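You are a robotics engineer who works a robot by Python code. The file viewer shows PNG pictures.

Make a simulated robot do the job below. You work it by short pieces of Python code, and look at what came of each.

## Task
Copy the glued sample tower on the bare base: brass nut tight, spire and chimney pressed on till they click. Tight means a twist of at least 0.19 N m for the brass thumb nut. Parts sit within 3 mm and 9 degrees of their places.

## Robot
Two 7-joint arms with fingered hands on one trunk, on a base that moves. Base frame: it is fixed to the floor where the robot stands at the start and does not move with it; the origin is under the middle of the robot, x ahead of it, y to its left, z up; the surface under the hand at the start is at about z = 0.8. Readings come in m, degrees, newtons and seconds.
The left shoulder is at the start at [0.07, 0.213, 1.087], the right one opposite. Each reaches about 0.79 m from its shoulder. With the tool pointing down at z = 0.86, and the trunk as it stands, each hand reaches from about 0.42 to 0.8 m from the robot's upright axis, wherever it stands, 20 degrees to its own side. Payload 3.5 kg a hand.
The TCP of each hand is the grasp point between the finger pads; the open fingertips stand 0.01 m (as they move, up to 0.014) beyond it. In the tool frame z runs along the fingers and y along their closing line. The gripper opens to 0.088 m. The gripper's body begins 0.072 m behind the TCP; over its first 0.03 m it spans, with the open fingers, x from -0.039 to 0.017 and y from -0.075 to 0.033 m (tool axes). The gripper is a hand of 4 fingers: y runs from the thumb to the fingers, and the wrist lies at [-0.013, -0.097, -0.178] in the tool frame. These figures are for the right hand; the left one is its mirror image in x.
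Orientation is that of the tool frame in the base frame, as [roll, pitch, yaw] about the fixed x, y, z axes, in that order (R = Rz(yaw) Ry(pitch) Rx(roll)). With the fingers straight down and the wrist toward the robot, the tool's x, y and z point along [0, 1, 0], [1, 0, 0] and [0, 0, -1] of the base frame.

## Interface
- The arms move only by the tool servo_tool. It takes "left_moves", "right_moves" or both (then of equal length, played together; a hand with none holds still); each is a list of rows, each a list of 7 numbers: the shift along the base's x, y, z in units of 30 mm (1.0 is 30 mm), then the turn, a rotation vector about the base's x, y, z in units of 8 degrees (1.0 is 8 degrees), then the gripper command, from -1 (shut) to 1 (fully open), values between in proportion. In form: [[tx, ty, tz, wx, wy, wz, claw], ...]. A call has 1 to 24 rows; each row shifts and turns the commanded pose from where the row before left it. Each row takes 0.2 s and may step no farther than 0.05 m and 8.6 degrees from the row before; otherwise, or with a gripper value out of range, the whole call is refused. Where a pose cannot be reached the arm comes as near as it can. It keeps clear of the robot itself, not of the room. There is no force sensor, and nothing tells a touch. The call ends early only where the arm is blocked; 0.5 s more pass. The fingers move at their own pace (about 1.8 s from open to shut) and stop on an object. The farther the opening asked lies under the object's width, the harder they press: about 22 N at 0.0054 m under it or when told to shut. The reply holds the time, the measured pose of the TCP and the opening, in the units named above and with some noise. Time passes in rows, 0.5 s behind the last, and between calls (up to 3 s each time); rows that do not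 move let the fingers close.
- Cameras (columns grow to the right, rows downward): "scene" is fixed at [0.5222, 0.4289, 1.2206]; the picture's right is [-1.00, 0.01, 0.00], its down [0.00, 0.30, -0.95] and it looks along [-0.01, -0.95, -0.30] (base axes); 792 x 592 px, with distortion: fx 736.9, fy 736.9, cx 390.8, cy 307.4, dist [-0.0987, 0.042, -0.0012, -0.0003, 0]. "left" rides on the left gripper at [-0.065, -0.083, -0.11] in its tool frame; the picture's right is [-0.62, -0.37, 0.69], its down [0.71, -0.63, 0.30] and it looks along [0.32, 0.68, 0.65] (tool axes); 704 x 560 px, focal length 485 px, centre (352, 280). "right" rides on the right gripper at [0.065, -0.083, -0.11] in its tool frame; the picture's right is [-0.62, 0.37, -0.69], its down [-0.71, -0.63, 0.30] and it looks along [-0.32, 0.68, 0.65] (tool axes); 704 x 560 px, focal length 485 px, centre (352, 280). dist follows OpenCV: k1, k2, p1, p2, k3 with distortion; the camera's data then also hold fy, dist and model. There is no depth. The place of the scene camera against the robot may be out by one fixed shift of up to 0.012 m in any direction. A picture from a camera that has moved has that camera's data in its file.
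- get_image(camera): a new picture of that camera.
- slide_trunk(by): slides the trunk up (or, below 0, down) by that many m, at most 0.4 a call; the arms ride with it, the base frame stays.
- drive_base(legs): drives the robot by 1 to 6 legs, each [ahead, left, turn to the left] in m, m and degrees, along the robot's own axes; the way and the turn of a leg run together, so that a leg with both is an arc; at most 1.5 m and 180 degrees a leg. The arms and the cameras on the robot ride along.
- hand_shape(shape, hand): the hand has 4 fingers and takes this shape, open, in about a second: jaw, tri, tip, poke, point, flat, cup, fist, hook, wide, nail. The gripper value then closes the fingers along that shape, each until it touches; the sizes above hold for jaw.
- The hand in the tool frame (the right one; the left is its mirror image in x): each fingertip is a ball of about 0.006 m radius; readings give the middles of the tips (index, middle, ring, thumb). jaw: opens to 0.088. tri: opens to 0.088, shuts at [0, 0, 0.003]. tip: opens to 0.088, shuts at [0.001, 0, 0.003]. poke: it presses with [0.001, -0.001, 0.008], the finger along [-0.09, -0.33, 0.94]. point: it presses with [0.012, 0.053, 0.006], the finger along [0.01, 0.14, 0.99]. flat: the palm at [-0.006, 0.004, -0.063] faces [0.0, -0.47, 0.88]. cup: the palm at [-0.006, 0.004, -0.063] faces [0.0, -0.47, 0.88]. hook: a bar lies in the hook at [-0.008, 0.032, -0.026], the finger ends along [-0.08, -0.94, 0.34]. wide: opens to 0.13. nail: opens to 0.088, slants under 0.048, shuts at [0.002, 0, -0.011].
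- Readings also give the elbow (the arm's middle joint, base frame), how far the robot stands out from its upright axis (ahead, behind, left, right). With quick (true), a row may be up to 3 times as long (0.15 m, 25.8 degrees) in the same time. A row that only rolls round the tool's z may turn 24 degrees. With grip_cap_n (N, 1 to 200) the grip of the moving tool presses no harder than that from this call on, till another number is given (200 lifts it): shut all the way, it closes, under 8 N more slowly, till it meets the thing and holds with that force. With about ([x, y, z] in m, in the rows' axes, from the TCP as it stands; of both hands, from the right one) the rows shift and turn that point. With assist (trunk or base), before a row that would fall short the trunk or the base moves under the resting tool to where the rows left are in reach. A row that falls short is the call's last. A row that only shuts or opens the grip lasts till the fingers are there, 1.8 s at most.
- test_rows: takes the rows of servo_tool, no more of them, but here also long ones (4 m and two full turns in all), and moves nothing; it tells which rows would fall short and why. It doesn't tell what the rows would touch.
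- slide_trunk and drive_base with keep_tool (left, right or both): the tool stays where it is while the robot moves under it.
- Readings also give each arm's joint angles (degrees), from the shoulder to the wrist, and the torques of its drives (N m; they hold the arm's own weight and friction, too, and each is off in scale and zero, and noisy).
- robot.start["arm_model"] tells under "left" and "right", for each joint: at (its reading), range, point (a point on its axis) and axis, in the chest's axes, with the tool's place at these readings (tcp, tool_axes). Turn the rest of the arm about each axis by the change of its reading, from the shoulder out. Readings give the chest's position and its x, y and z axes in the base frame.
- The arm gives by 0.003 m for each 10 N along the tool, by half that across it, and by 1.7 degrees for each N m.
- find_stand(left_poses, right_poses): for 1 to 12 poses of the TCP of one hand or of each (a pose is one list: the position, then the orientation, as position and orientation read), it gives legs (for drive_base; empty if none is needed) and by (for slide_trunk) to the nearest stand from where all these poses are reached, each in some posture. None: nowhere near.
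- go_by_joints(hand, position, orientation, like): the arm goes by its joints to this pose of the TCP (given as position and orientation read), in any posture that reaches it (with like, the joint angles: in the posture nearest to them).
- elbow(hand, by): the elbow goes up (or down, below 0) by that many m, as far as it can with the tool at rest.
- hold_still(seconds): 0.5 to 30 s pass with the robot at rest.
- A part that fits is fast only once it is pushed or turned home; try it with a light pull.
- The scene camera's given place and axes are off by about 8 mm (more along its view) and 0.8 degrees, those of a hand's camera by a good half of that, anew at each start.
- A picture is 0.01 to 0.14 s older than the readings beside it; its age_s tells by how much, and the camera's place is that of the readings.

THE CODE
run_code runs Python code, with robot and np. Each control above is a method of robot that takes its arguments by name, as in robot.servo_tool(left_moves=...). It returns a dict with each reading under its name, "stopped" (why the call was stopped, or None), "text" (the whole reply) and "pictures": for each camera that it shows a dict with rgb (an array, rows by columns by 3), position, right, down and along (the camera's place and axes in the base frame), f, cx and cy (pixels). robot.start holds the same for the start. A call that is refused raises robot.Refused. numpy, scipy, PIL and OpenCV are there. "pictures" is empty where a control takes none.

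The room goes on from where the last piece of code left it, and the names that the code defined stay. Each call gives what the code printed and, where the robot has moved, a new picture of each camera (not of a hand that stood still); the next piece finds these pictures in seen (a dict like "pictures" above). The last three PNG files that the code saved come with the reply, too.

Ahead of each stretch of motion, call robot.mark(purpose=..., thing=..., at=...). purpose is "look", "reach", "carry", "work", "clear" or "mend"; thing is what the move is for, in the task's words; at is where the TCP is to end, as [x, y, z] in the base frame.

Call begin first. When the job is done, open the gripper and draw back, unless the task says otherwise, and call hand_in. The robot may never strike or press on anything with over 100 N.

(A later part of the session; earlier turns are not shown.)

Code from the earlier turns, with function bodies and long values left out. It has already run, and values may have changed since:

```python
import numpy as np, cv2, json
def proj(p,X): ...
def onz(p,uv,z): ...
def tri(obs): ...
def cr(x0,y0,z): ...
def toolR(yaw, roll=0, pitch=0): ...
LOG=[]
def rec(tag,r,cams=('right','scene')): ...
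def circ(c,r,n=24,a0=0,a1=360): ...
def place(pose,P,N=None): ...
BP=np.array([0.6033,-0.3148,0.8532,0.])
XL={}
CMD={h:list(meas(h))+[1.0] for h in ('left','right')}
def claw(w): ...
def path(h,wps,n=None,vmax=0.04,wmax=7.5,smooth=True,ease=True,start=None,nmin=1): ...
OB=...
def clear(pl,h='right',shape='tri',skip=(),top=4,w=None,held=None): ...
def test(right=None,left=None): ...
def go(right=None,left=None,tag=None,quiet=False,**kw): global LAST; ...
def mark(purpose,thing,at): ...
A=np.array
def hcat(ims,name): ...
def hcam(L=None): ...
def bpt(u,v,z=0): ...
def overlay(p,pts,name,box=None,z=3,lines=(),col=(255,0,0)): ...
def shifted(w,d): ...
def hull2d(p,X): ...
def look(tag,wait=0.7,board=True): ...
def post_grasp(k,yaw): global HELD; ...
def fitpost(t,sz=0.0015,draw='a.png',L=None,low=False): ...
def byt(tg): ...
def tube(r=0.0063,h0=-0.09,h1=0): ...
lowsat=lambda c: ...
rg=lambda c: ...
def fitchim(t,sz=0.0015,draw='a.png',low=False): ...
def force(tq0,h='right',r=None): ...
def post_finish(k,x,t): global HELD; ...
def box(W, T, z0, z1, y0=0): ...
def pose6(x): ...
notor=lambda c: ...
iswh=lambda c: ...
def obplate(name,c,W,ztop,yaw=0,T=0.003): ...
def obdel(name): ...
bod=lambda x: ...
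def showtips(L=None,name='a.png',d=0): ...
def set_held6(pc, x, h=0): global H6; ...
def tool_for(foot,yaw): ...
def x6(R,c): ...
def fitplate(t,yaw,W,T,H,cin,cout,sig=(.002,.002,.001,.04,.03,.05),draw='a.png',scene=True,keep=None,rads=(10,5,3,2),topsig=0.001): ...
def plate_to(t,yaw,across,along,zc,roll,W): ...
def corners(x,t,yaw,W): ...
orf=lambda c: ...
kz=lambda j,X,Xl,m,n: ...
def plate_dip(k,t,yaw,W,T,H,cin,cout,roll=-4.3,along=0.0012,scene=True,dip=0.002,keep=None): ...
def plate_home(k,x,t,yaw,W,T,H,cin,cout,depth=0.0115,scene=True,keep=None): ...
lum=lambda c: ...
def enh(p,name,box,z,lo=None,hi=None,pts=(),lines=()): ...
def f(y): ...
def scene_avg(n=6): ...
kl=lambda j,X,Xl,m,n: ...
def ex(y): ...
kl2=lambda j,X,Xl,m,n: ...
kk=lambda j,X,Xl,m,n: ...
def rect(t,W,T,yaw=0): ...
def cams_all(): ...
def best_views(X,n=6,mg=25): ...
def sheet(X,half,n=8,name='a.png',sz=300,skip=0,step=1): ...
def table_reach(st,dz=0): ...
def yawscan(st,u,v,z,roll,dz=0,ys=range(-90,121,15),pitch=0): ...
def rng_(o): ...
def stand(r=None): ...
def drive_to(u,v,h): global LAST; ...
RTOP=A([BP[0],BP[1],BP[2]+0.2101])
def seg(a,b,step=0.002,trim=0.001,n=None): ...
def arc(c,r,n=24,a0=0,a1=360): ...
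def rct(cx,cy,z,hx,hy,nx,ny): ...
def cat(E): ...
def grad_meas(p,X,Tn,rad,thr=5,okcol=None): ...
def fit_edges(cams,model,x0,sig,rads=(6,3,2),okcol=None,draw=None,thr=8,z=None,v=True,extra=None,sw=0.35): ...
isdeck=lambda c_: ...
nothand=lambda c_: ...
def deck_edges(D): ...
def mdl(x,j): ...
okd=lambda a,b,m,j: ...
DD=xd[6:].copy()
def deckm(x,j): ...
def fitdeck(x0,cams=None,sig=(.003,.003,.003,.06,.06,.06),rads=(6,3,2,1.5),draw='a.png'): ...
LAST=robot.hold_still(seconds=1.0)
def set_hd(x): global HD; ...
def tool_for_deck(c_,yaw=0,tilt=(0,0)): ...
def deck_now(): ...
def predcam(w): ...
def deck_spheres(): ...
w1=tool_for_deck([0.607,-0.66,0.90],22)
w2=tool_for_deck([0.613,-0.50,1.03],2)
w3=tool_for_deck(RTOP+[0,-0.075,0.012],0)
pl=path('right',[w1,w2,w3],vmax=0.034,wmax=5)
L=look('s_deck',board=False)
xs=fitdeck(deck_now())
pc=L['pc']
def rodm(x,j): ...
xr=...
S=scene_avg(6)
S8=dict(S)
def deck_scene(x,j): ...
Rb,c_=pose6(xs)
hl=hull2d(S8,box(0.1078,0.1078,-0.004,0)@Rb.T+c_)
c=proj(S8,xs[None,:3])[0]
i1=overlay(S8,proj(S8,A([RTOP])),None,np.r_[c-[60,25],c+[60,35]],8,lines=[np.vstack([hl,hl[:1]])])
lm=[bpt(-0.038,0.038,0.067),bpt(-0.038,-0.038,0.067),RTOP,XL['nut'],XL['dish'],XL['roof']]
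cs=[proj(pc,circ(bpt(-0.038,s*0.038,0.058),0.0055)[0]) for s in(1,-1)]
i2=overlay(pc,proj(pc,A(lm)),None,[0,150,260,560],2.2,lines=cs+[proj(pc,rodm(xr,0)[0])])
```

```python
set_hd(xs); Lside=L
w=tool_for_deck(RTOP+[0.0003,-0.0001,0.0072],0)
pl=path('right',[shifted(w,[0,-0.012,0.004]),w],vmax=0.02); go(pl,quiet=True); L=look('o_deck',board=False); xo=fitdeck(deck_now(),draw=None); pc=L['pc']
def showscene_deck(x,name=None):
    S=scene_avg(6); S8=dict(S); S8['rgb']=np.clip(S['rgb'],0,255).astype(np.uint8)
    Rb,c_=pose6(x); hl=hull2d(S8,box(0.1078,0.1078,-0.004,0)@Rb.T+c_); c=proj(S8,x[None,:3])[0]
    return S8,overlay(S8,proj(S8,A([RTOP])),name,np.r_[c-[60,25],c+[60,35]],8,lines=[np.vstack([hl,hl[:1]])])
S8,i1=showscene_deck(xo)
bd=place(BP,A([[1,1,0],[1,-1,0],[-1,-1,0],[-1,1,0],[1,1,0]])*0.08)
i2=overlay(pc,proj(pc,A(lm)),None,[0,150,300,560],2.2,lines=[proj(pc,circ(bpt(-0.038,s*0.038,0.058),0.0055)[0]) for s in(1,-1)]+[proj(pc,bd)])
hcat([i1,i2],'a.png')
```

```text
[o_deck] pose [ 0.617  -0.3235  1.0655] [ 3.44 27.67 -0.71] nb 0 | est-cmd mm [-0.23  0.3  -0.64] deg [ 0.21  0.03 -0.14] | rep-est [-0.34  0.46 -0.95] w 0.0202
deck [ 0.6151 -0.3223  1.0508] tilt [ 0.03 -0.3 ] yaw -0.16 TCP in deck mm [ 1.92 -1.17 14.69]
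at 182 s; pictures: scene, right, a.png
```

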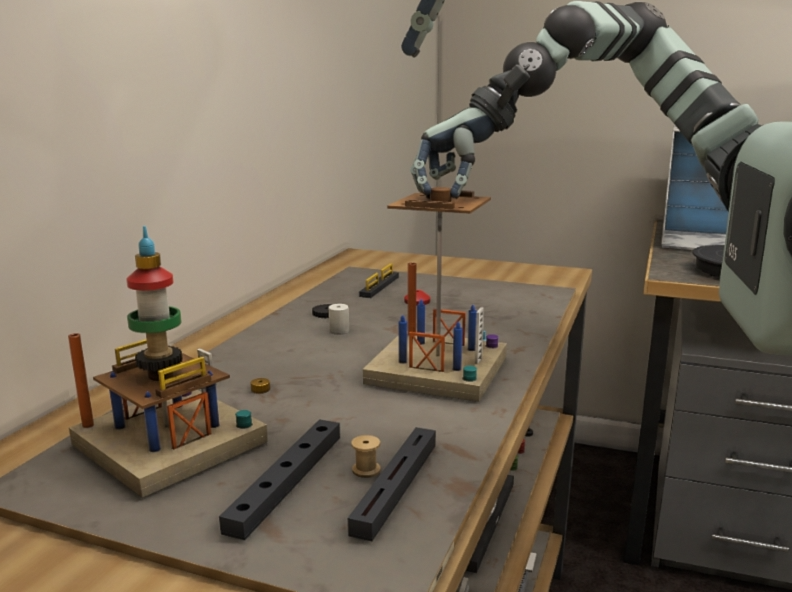

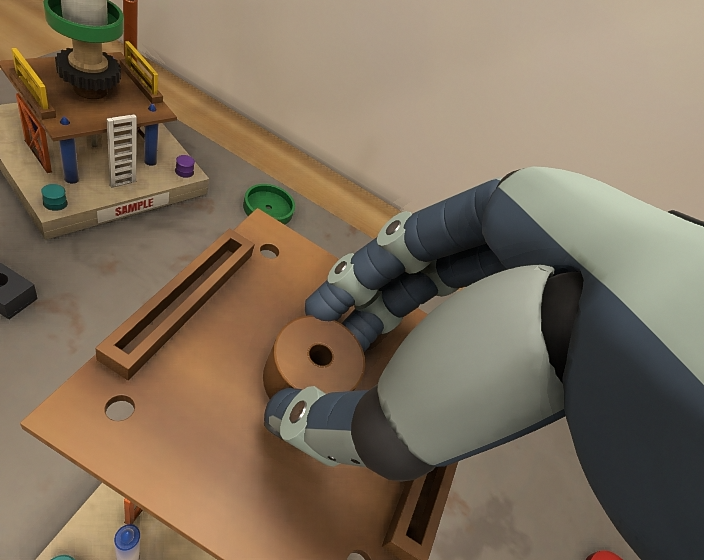

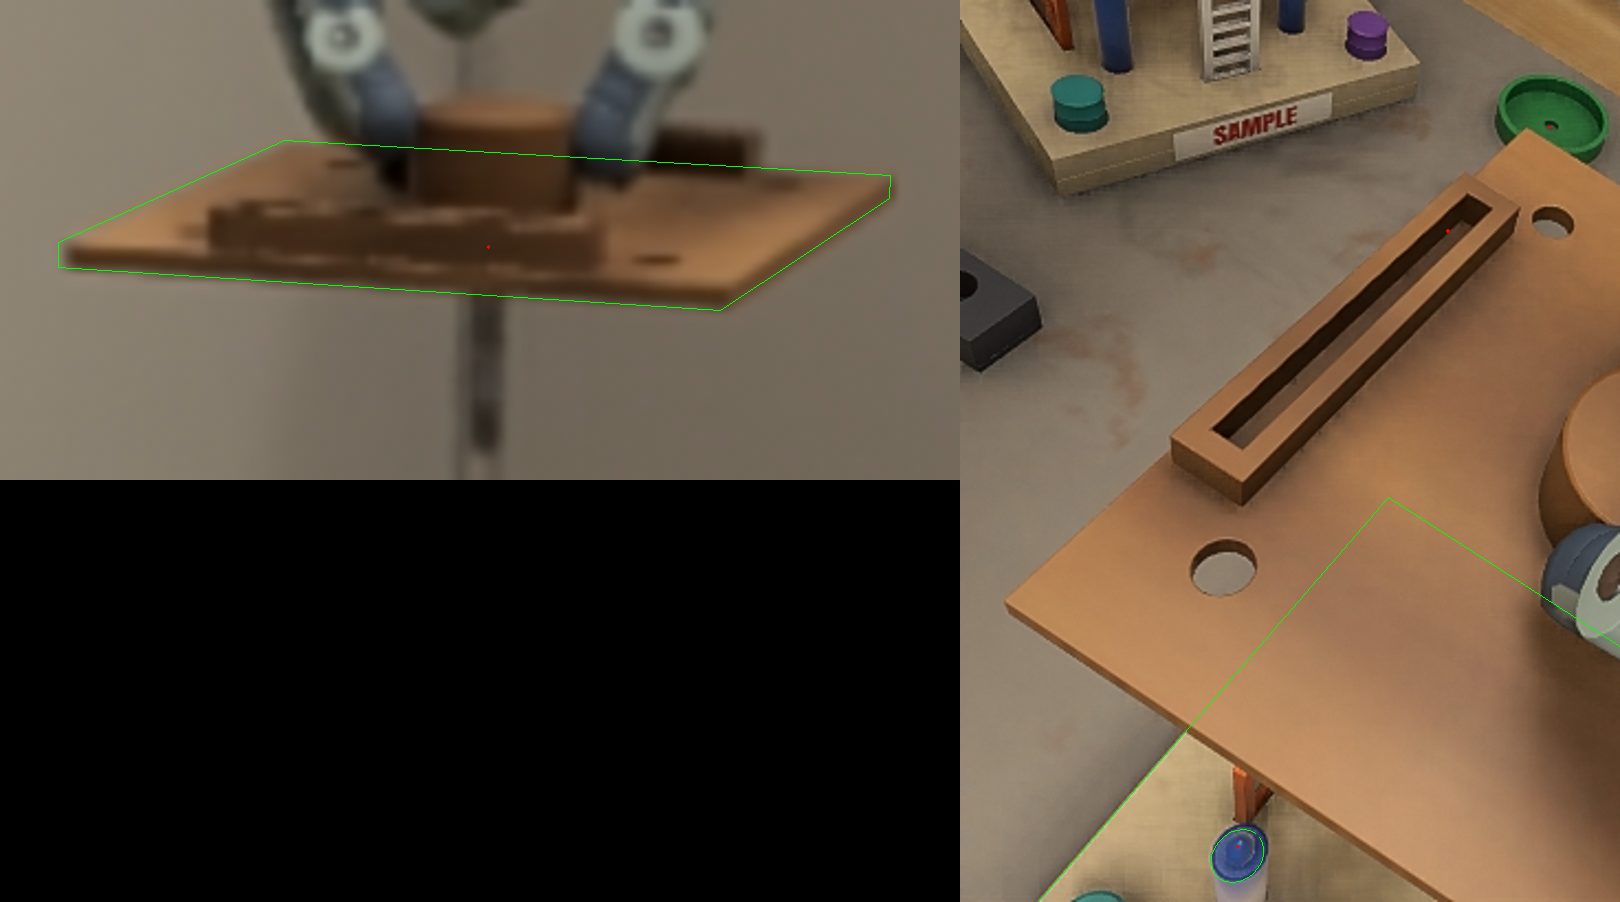

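```python
set_hd(xo); tq0=A(LAST['right_joint torques'])
w=tool_for_deck(RTOP+[0.0004,0,0.0055],0)
go([w,shifted(w,[0,0,-0.002]),shifted(w,[0,0,-0.004]),shifted(w,[0,0,-0.0065])],quiet=True); L=look('i_deck',board=False); xi=fitdeck(deck_now(),draw=None); print('force',force(tq0).round(1))
S8,i1=showscene_deck(xi,'a.png')
```

```text
[i_deck] pose [ 0.6172 -0.3235  1.0579] [ 3.68 27.05 -0.85] nb 0 | est-cmd mm [-0.09  0.21 -0.02] deg [-0.31 -0.14  0.01] | rep-est [-0.13  0.31 -0.03] w 0.0202
deck [ 0.6153 -0.3224  1.0432] tilt [-0.16  0.31] yaw -0.0 TCP in deck mm [ 1.92 -1.18 14.69]
force [ 0.3  0.4 -0.7]
at 183 s; pictures: scene, right, a.png
```

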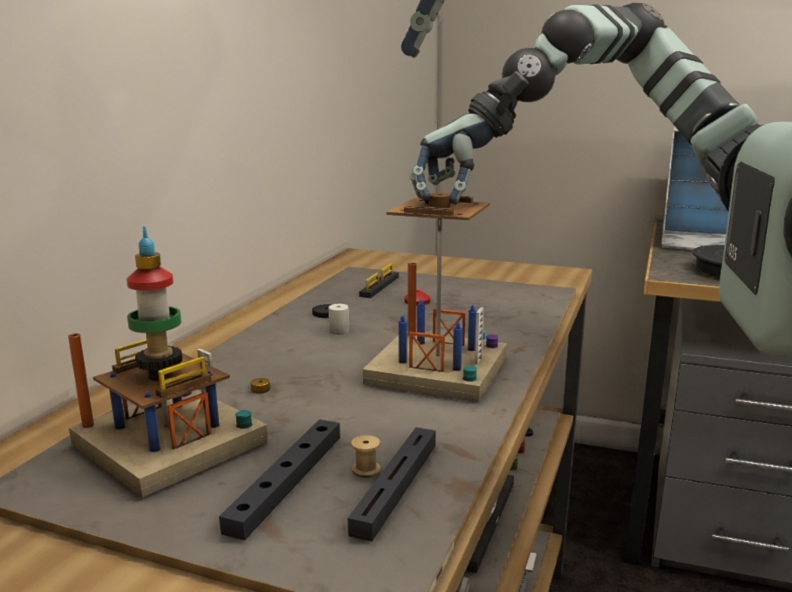

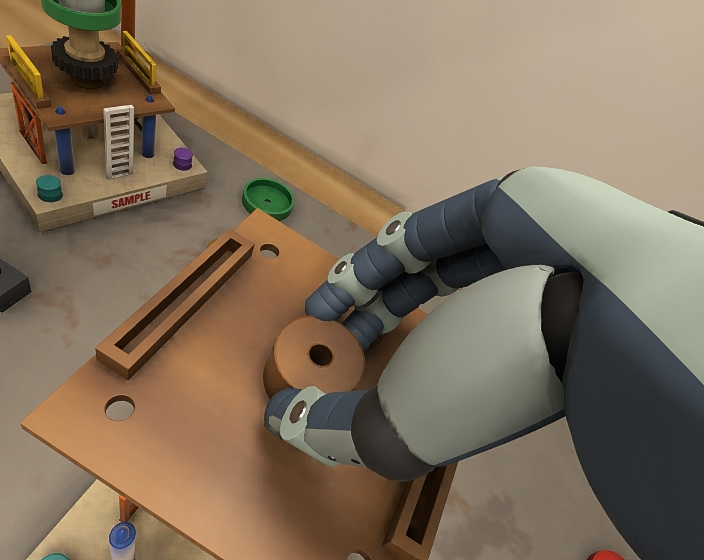

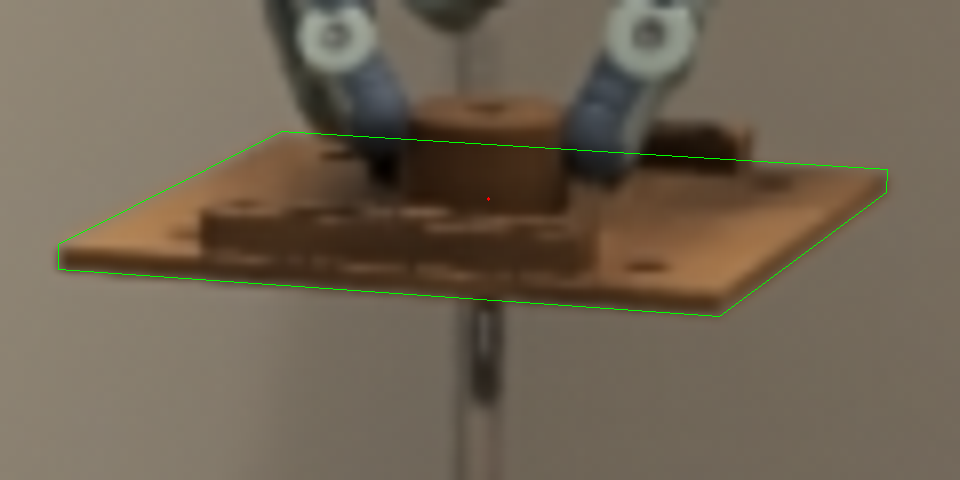

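```python
set_hd(xi)
wf=tool_for_deck([BP[0],BP[1],0.8961],0)
clear([wf],w=0.025,top=5)
w=tool_for_deck([BP[0]+0.0003,BP[1],0.995],0,(0,-0.002))
pl=path('right',[w],vmax=0.010); go(pl,quiet=True); L=look('m_deck',board=False); xi=fitdeck(deck_now(),draw=None); print('force',force(tq0).round(1))
```

```text
n 1 ik 0.1 q [125.  43.  53. 127.  39.  23.   2.] clear mm: [('rod', 6, 1, 28), ('postC', 21, 1, 12), ('chimney', 23, 1, 20), ('postB', 26, 1, 0), ('postD', 29, 1, 29)]
[m_deck] pose [ 0.6171 -0.3232  1.0097] [ 3.51 27.14 -0.69] nb 0 | est-cmd mm [-0.11  0.48 -0.01] deg [-0.34 -0.01 -0.1 ] | rep-est [-0.16  0.72 -0.02] w 0.0202
deck [ 0.6151 -0.3221  0.995 ] tilt [0.03 0.04] yaw -0.19 TCP in deck mm [ 1.98 -1.13 14.65]
force [-3.  -2.   2.4]
at 185 s; pictures: scene, right
```

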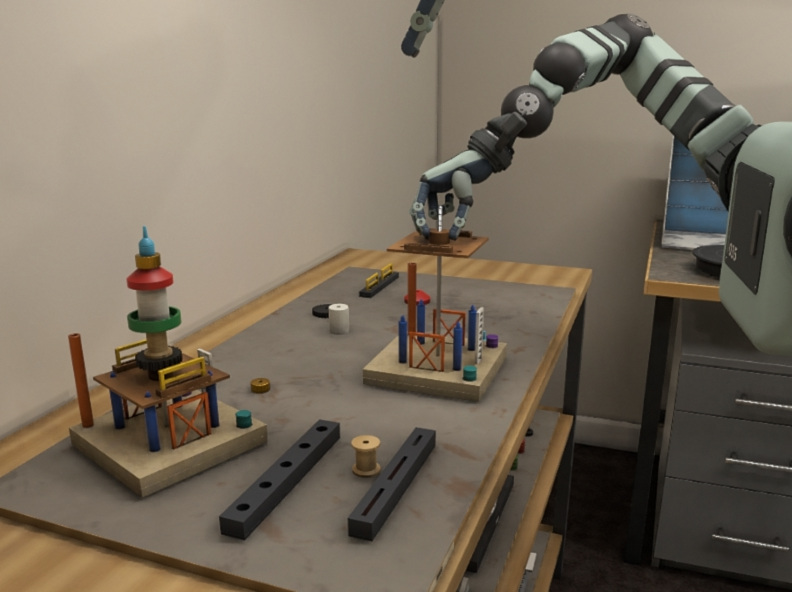

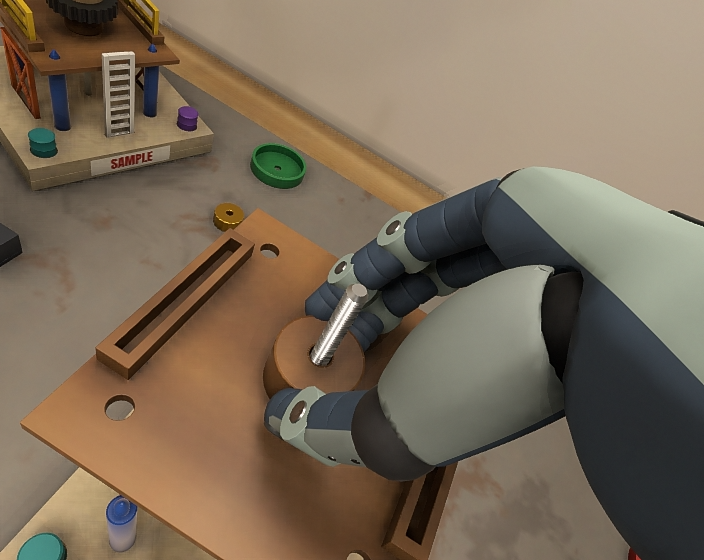

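```python
set_hd(xi)
w=tool_for_deck([BP[0]+0.0001,BP[1]-0.0001,0.917],0)
pl=path('right',[w],vmax=0.011); go(pl,quiet=True); L=look('n_deck',board=False); xi=fitdeck(deck_now(),draw=None)
pc=L['pc']; S8,i1=showscene_deck(xi)
bd=place(BP,A([[1,1,0],[1,-1,0],[-1,-1,0],[-1,1,0],[1,1,0]])*0.08)
i2=overlay(pc,proj(pc,A([bpt(a*0.038,b*0.038,0.067) for a in(1,-1) for b in(1,-1)])),None,[0,190,400,560],2.2,lines=[proj(pc,bd)])
hcat([i1,i2],'a.png')
```

```text
[n_deck] pose [ 0.6173 -0.3239  0.9311] [ 3.56 27.13 -0.93] nb 0 | est-cmd mm [ 0.21 -0.15 -0.51] deg [-0.03 -0.19 -0.25] | rep-est [ 0.31 -0.23 -0.77] w 0.0215
deck [ 0.6154 -0.3226  0.9165] tilt [-0.15 -1.69] yaw 0.76 TCP in deck mm [ 1.93 -0.94 14.71]
at 187 s; pictures: scene, right, a.png
```

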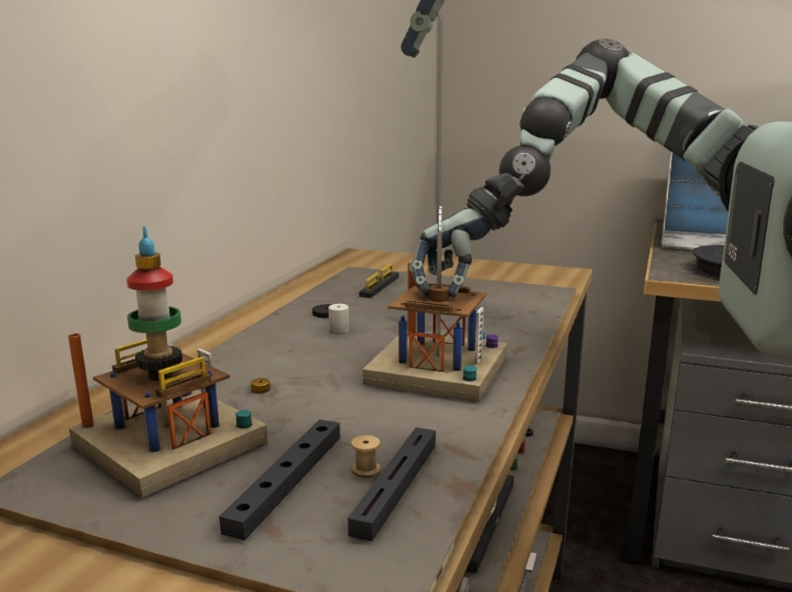

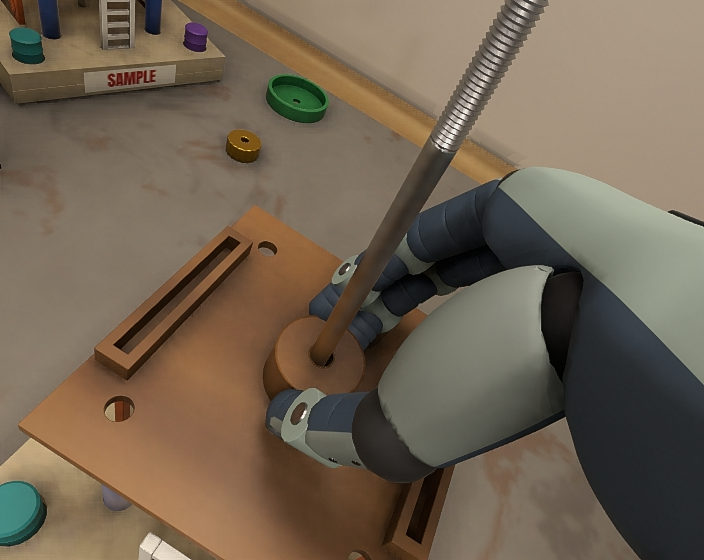

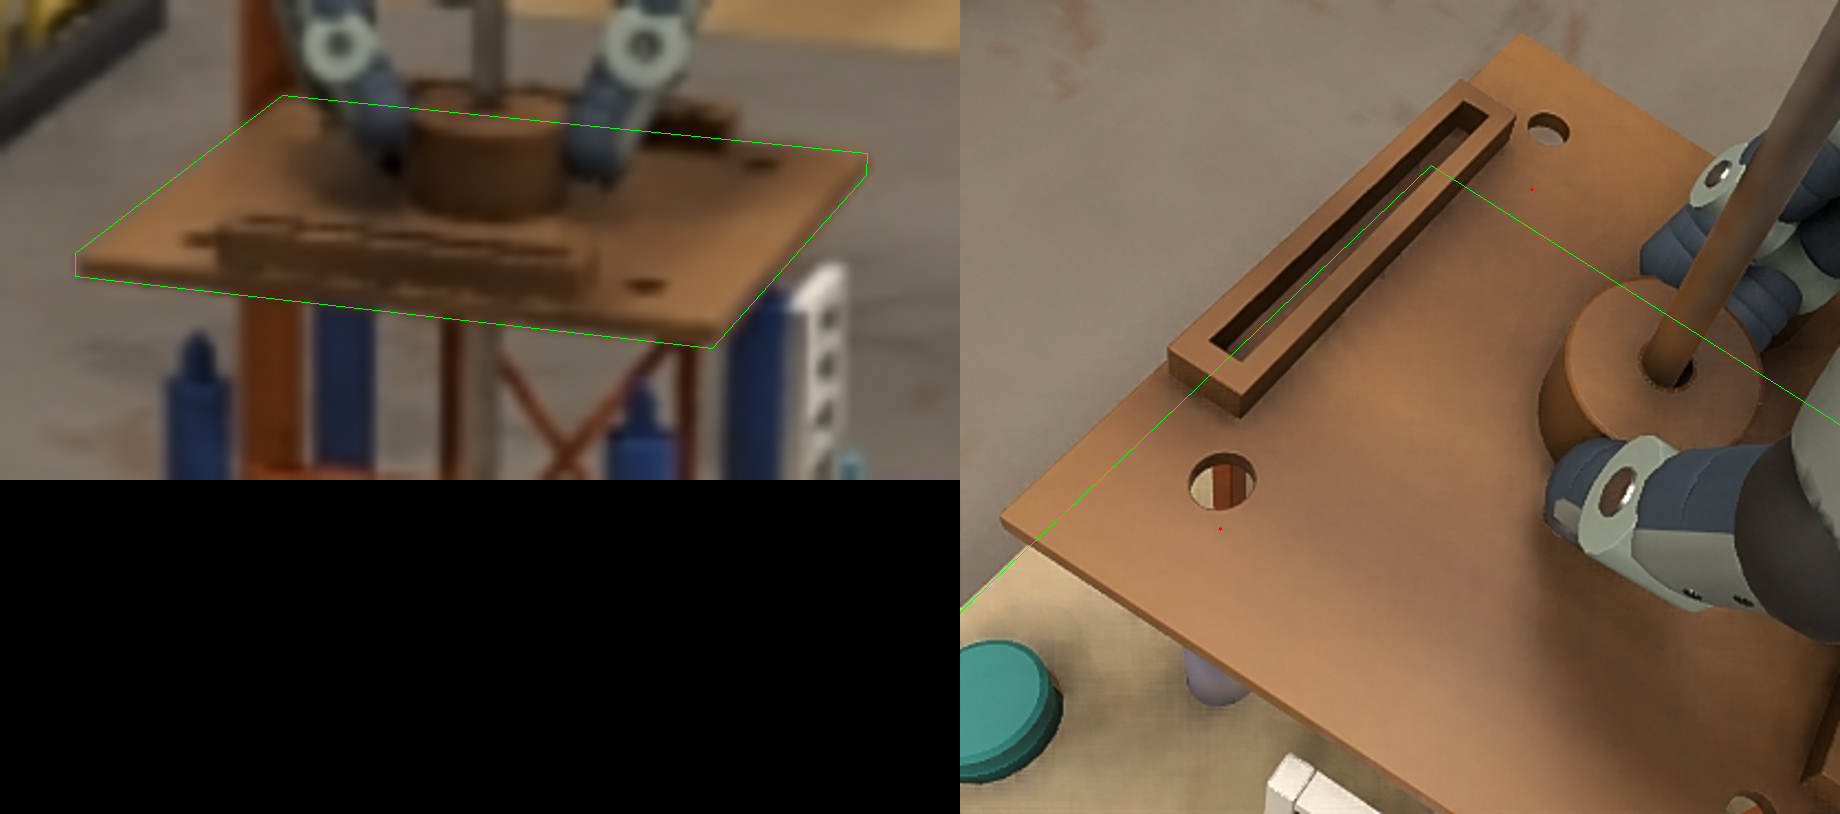

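```python
set_hd(xi)
w=tool_for_deck([BP[0]+0.0001,BP[1]+0.0001,0.912],0.05,(0,-0.005)); w2=shifted(w,[0,0,0.8966-0.912])
pl=[w]+path('right',[w2],start=w,n=5,ease=False); go(pl,quiet=True); L=look('d_deck',board=False); xi=fitdeck(deck_now(),draw=None)
pc=L['pc']; S8,i1=showscene_deck(xi)
i2=overlay(pc,proj(pc,A([bpt(a*0.038,b*0.038,0.067) for a in(1,-1) for b in(1,-1)])),None,[0,190,400,560],2.2,lines=[proj(pc,bd)])
hcat([i1,i2],'a.png')
```

```text
[d_deck] pose [ 0.6173 -0.3236  0.9109] [ 2.83 25.82 -0.88] nb 0 | est-cmd mm [ 0.28 -0.22 -0.43] deg [ 0.08 -0.19  0.01] | rep-est [ 0.42 -0.32 -0.65] w 0.0216
deck [ 0.6154 -0.3226  0.8962] tilt [-0.16 -0.56] yaw 0.07 TCP in deck mm [ 1.95 -0.91 14.7 ]
at 188 s; pictures: scene, right, a.png
```

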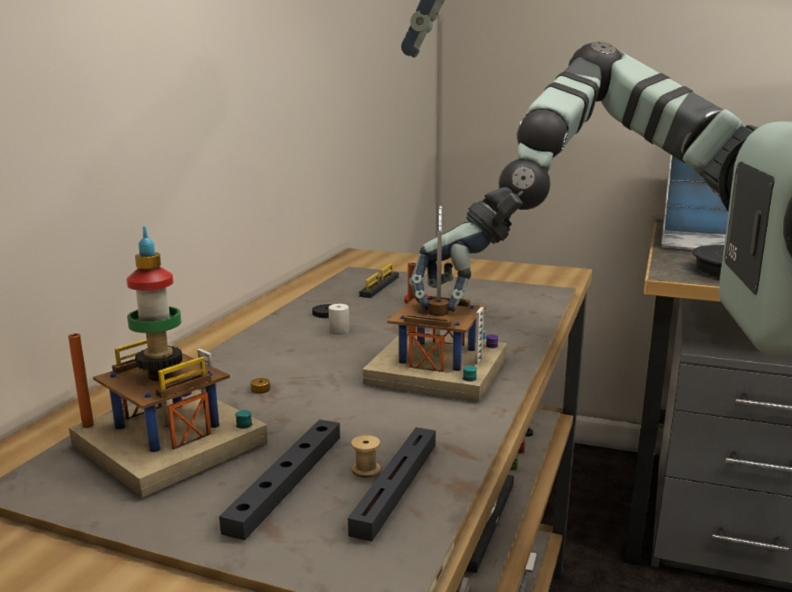

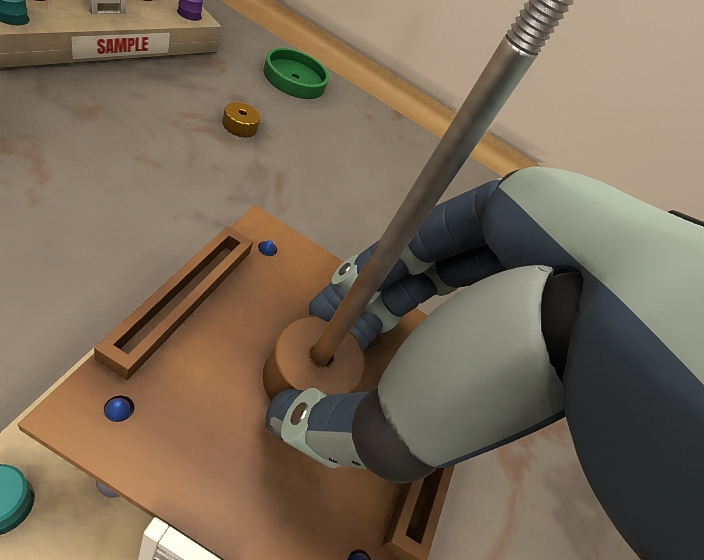

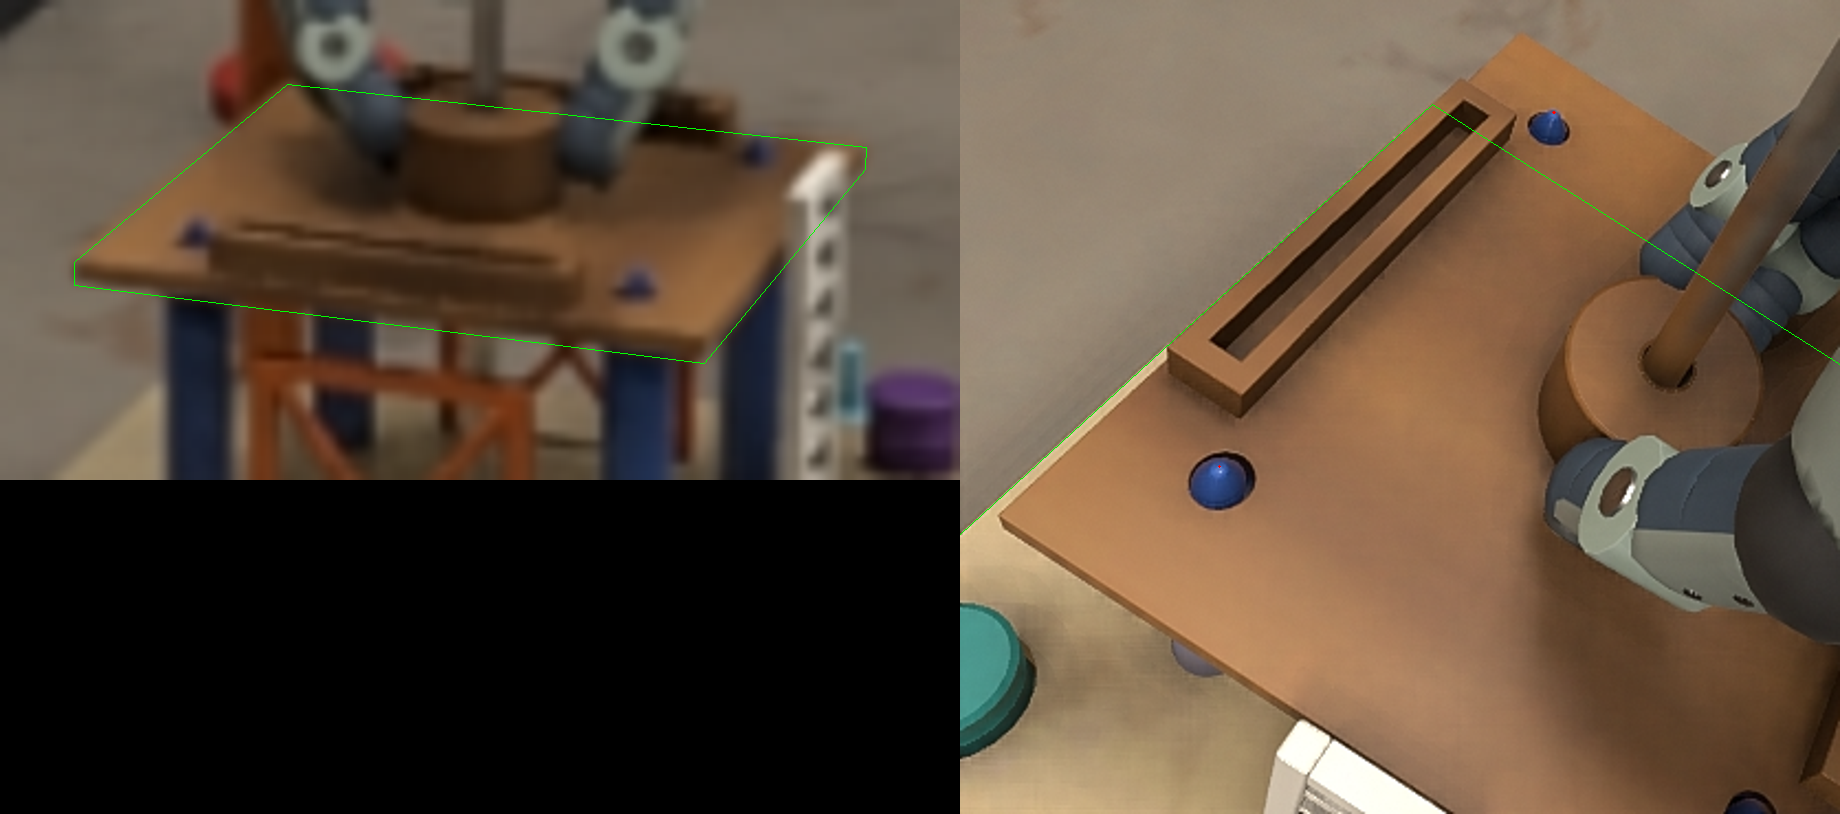

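```python
pg=byt('g_deck')['pc']; ph=byt('h_deck')['pc']; p1=hcam(byt('stand1'))
sheet([0.845,-0.68,0.84],0.08,12,'b.png')
i1=overlay(pg,[],None,[515,85,704,235],5); Sx=scene_avg(6); Sx8=dict(Sx); Sx8['rgb']=np.clip(Sx['rgb'],0,255).astype(np.uint8)
i2=overlay(Sx8,[],None,[352,258,406,304],14); hcat([i1,i2],'a.png')
```

```text
at 188 s; pictures: b.png, a.png
```

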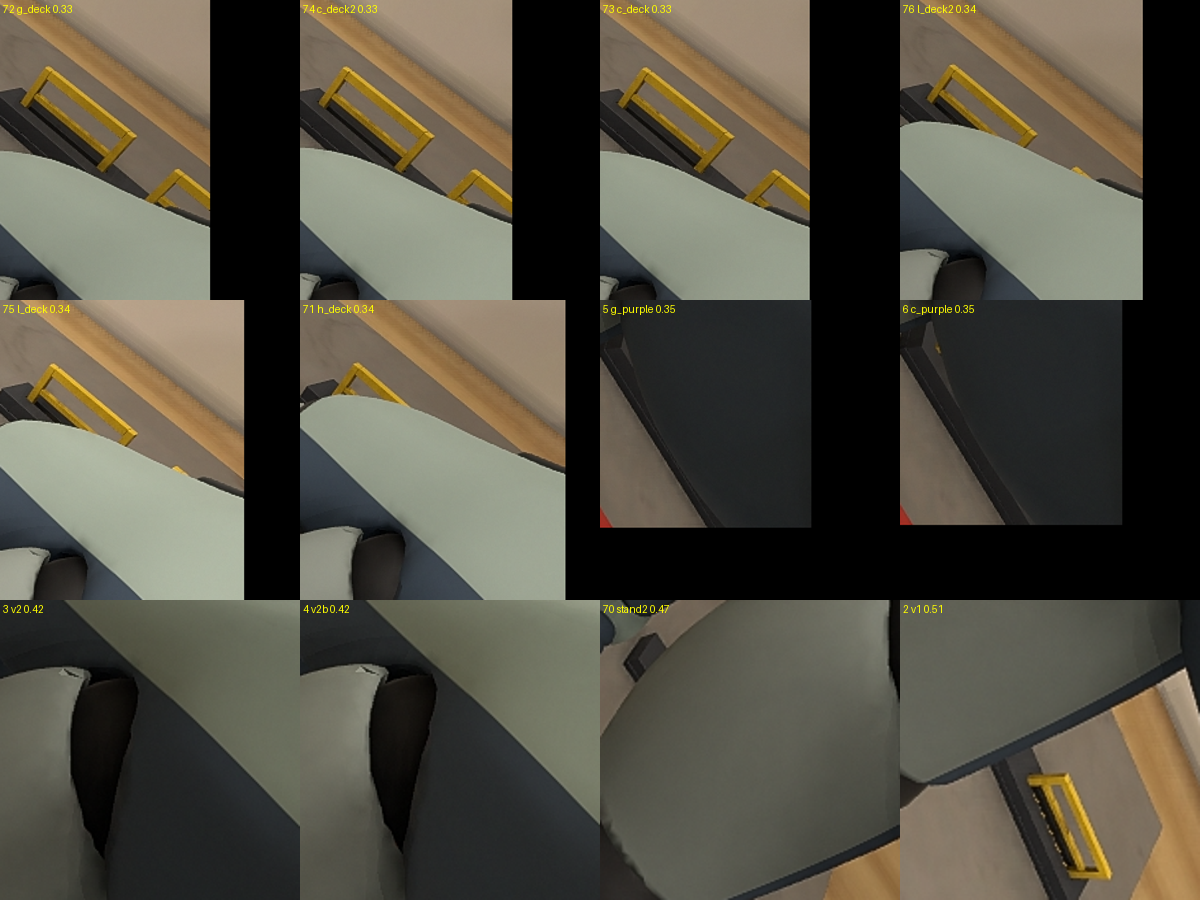

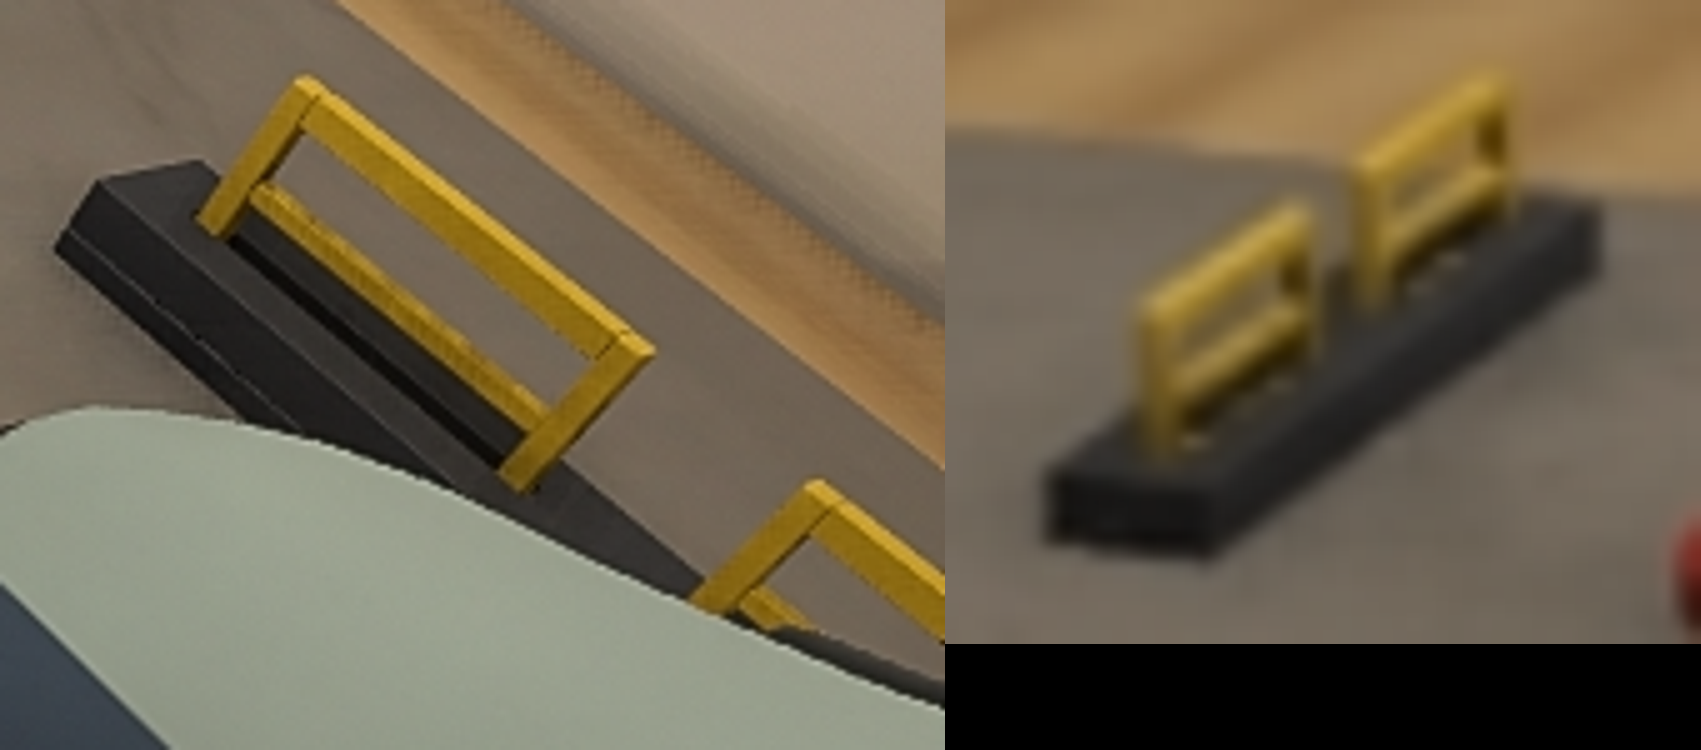

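```python
f1=cr(515,85,5); f2=cr(352-945/14,258,14)
for k,a,b in [('A near top',(308,82),(1160,305)),('A far top',(642,347),(1295,208)),('B near top',(822,488),(1372,165)),('rack near-front top',(98,182),(1212,490)),('rack near-back top',(202,161),(1048,478)),('rack foot',(55,247),(1212,555))]:
    X,e=tri([(pg,f1(*a)),(Sx8,f2(*b))]); print(k,X.round(4),round(e*1000,2))
print('B far top',onz(Sx8,f2(1495,72),0.8425))
```

```text
A near top [ 0.8443 -0.6188  0.8411] 0.4
A far top [ 0.8456 -0.67    0.8408] 0.54
B near top [ 0.8443 -0.695   0.841 ] 0.13
rack near-front top [ 0.8329 -0.6079  0.8203] 0.02
rack near-back top [ 0.8565 -0.6079  0.8201] 0.54
rack foot [ 0.8329 -0.608   0.8109] 0.43
B far top [ 0.8443 -0.7429  0.8425]
at 188 s; pictures: none, as the robot has not moved
```

```python
RA=A([0.8447,-0.6445,0.841]); RB=A([0.8445,-0.7205,0.841])
obplate('railA',RA,0.054,0.841); obplate('railB',RB,0.054,0.841)
for i_,a in enumerate(np.linspace(-0.047,0.047,7)):
    for j_,b in enumerate(np.linspace(-0.047,0.047,7)): OB[f'deck_{i_}_{j_}']=(BP[0]+a,BP[1]+b,0.009,0.8961+(0.007 if abs(b)>0.04 else 0))
OB['hub']=(BP[0],BP[1],0.0135,0.9121)
p,R,c_=CMD['right']; p=p+[0,0,-0.0007]; o=claw(0.040)
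st0=[p,R,o]
hv=[RB+[0,0,0.030],toolR(0),claw(0.02)]
pl=[[p,R,c_],st0]+path('right',[(p+[0,-0.012,0.016],None,o),(p+[-0.003,-0.06,0.055],None,claw(0.034)),(A([0.635,-0.47,0.975]),toolR(0,20),claw(0.02)),(A([0.82,-0.69,0.915]),toolR(0,3),None),hv],start=st0,vmax=0.04)
pl=pl[:2]+[[p+[0,-0.003,0.006],R,o]]+pl[2:]
clear(pl[2:],top=6); test(pl)
```

```text
n 16 ik 0.2 q [105.  43.  37.  37.  29. -28. -60.] clear mm: [('hub', 3, 1, 28), ('deck', 3, 1, 10), ('rod', 14, 1, 28), ('postC', 17, 2, 10), ('railB', 23, 16, 28), ('postD', 23, 2, 28)]
every row is in reach
right fingertips at the last pose, as now bent (base frame): [[0.546, -0.975, 0.87], [0.541, -0.987, 0.869], [0.52, -0.994, 0.928], [0.511, -0.969, 0.871]]
at 188 s; pictures: scene
```

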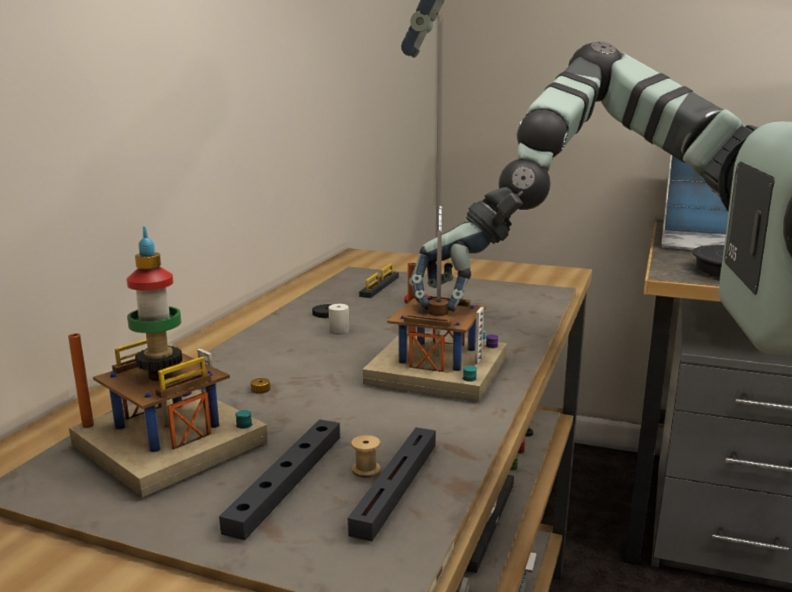

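```python
mark('clear','deck',pl[6][0]); go(pl[:7],quiet=True); rec('rel_deck',LAST); LOG[-1]['pc']=hcam()
mark('reach','yellow railing',RB+[0,0,0.001]); go(pl[7:]); L=look('h_railB',board=False)
```

```text
t194.2 right at [ 0.8451 -0.7222  0.8735] ypr [0.2 0.1 0. ] err mm [ 0.6 -1.7  2.5] deg [0.1 0.  0.2] w 0.0191 
  q [106.6, 43.2, 36.5, 38.6, 28.8, -27.6, -59.4] tq [15.46, -3.78, 3.01, -3.75, -0.67, 0.13, 0.01] elb [ 0.477 -0.663  1.126] chest [ 0.121  -0.316   1.0888]
[h_railB] pose [ 0.8446 -0.7203  0.8713] [ 0.24 -0.04  0.09] nb 0 | est-cmd mm [0.14 0.17 0.29] deg [-0.04  0.09  0.24] | rep-est [0.21 0.26 0.43] w 0.0191
at 194 s; pictures: scene, right
```

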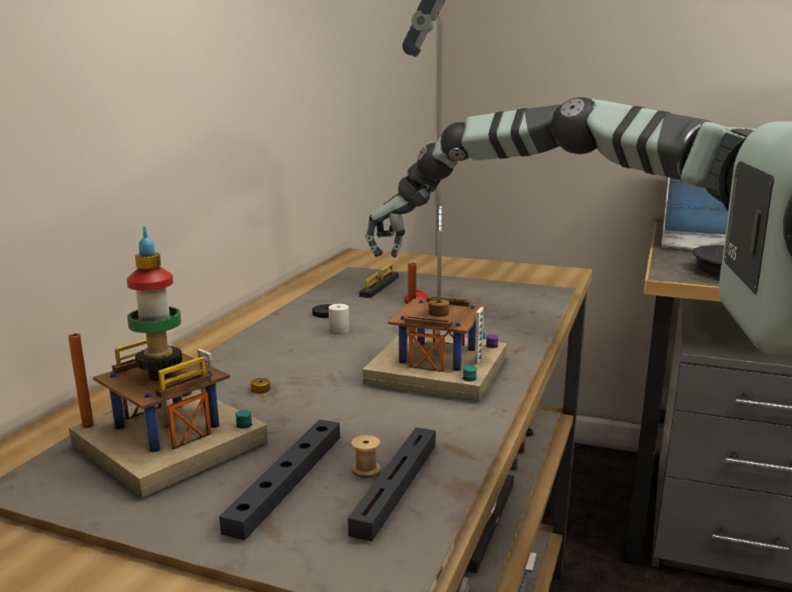

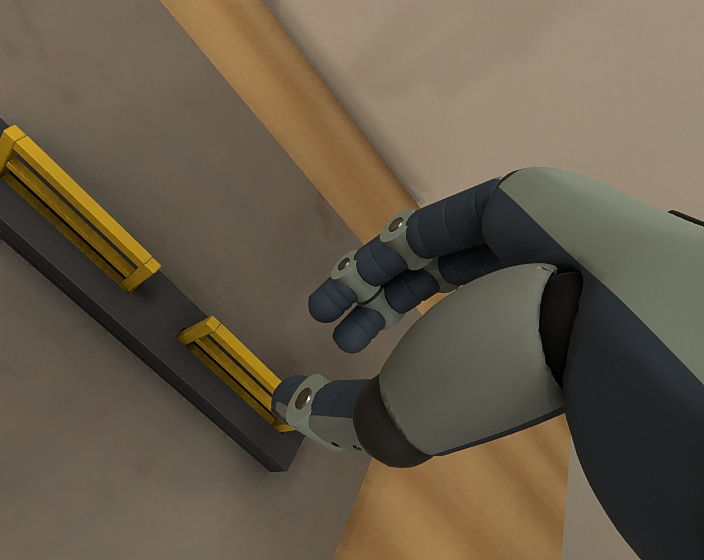

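```python
pc=L['pc']
isyel=lambda c_:(c_[...,0]>2.6*c_[...,2])&(c_[...,1]>1.9*c_[...,2])
def rail_sil(p,R,c_,W,T,H,n=(14,6)):
    """silhouette edges of the rail's box as 3D segments (local), as seen from p"""
    V=A([[a*T/2,b*W/2,z] for a in(1,-1) for b in(1,-1) for z in(0,H)]); cam=R.T@(p['position']-c_); E=[]
    fv={(0,1):cam[0]>T/2,(0,-1):cam[0]<-T/2,(1,1):cam[1]>W/2,(1,-1):cam[1]<-W/2,(2,1):cam[2]>H,(2,-1):cam[2]<0}
    return fv
def rail_edges(fv,W,T,H,zmin=0):
    E=[]; h={0:lambda s:s*T/2,1:lambda s:s*W/2,2:lambda s:H if s>0 else zmin}
    for ax in range(3):
        a,b=[k for k in range(3) if k!=ax]
        for sa in(1,-1):
            for sb in(1,-1):
                if fv[(a,sa)]==fv[(b,sb)]: continue
                if zmin>0 and ((a==2 and sa<0) or (b==2 and sb<0)): continue
                p0=np.zeros(3);p0[a]=h[a](sa);p0[b]=h[b](sb);p1=p0.copy();p0[ax]=h[ax](-1);p1[ax]=h[ax](1)
                E.append(seg(p0,p1,n=(3,26,12)[ax],trim=0.0009))
    return cat(E)
oky=lambda a,b,m,j:isyel(a)^isyel(b)
def fitrail(cams,x0,sig,dims=None,zmin=0,draw='a.png',rads=(8,4,2,1.5),extra=None,v=True):
    R_,c_=pose6(A(x0[:6])); d0=dims or x0[6:]; fvs=[rail_sil(p,R_,c_,*d0) for p in cams]
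    def md(x,j):
        P_,T_=rail_edges(fvs[j],*(dims or x[6:]),zmin); R_,c_=pose6(x[:6]); return P_@R_.T+c_,T_@R_.T
    return fit_edges(cams,md,x0,sig,rads=rads,okcol=oky,draw=draw,extra=extra,v=v)
xa=fitrail([pc,pg],[RA[0],RA[1],0.813,0,0,0,0.054,0.004,0.028],[.003,.003,.002,.03,.005,.02,.002,.001,1e-5],zmin=0.008)
Lq=byt('rel_deck'); LOG.append(Lq); xq=fitdeck(A([BP[0],BP[1],0.8961,0,0,0]),draw=None,rads=(10,6,3,2)); LOG.pop()
overlay(Lq['pc'],[],'b.png',None,1)
```

```text
fit [ 0.8456 -0.6444  0.8129 -0.0545  0.0016  0.0022  0.0537  0.0035  0.028 ] 
 sd*1e3 [ 0.4   0.06  0.05 15.02  2.5   2.21  0.07  0.16  0.01] n [43, 52] rms 0.18
deck [ 0.6159 -0.3223  0.8959] tilt [-0.23 -0.18] yaw 0.38 TCP in deck mm [  10.44 -109.43   74.39]
at 194 s; pictures: a.png, b.png
```

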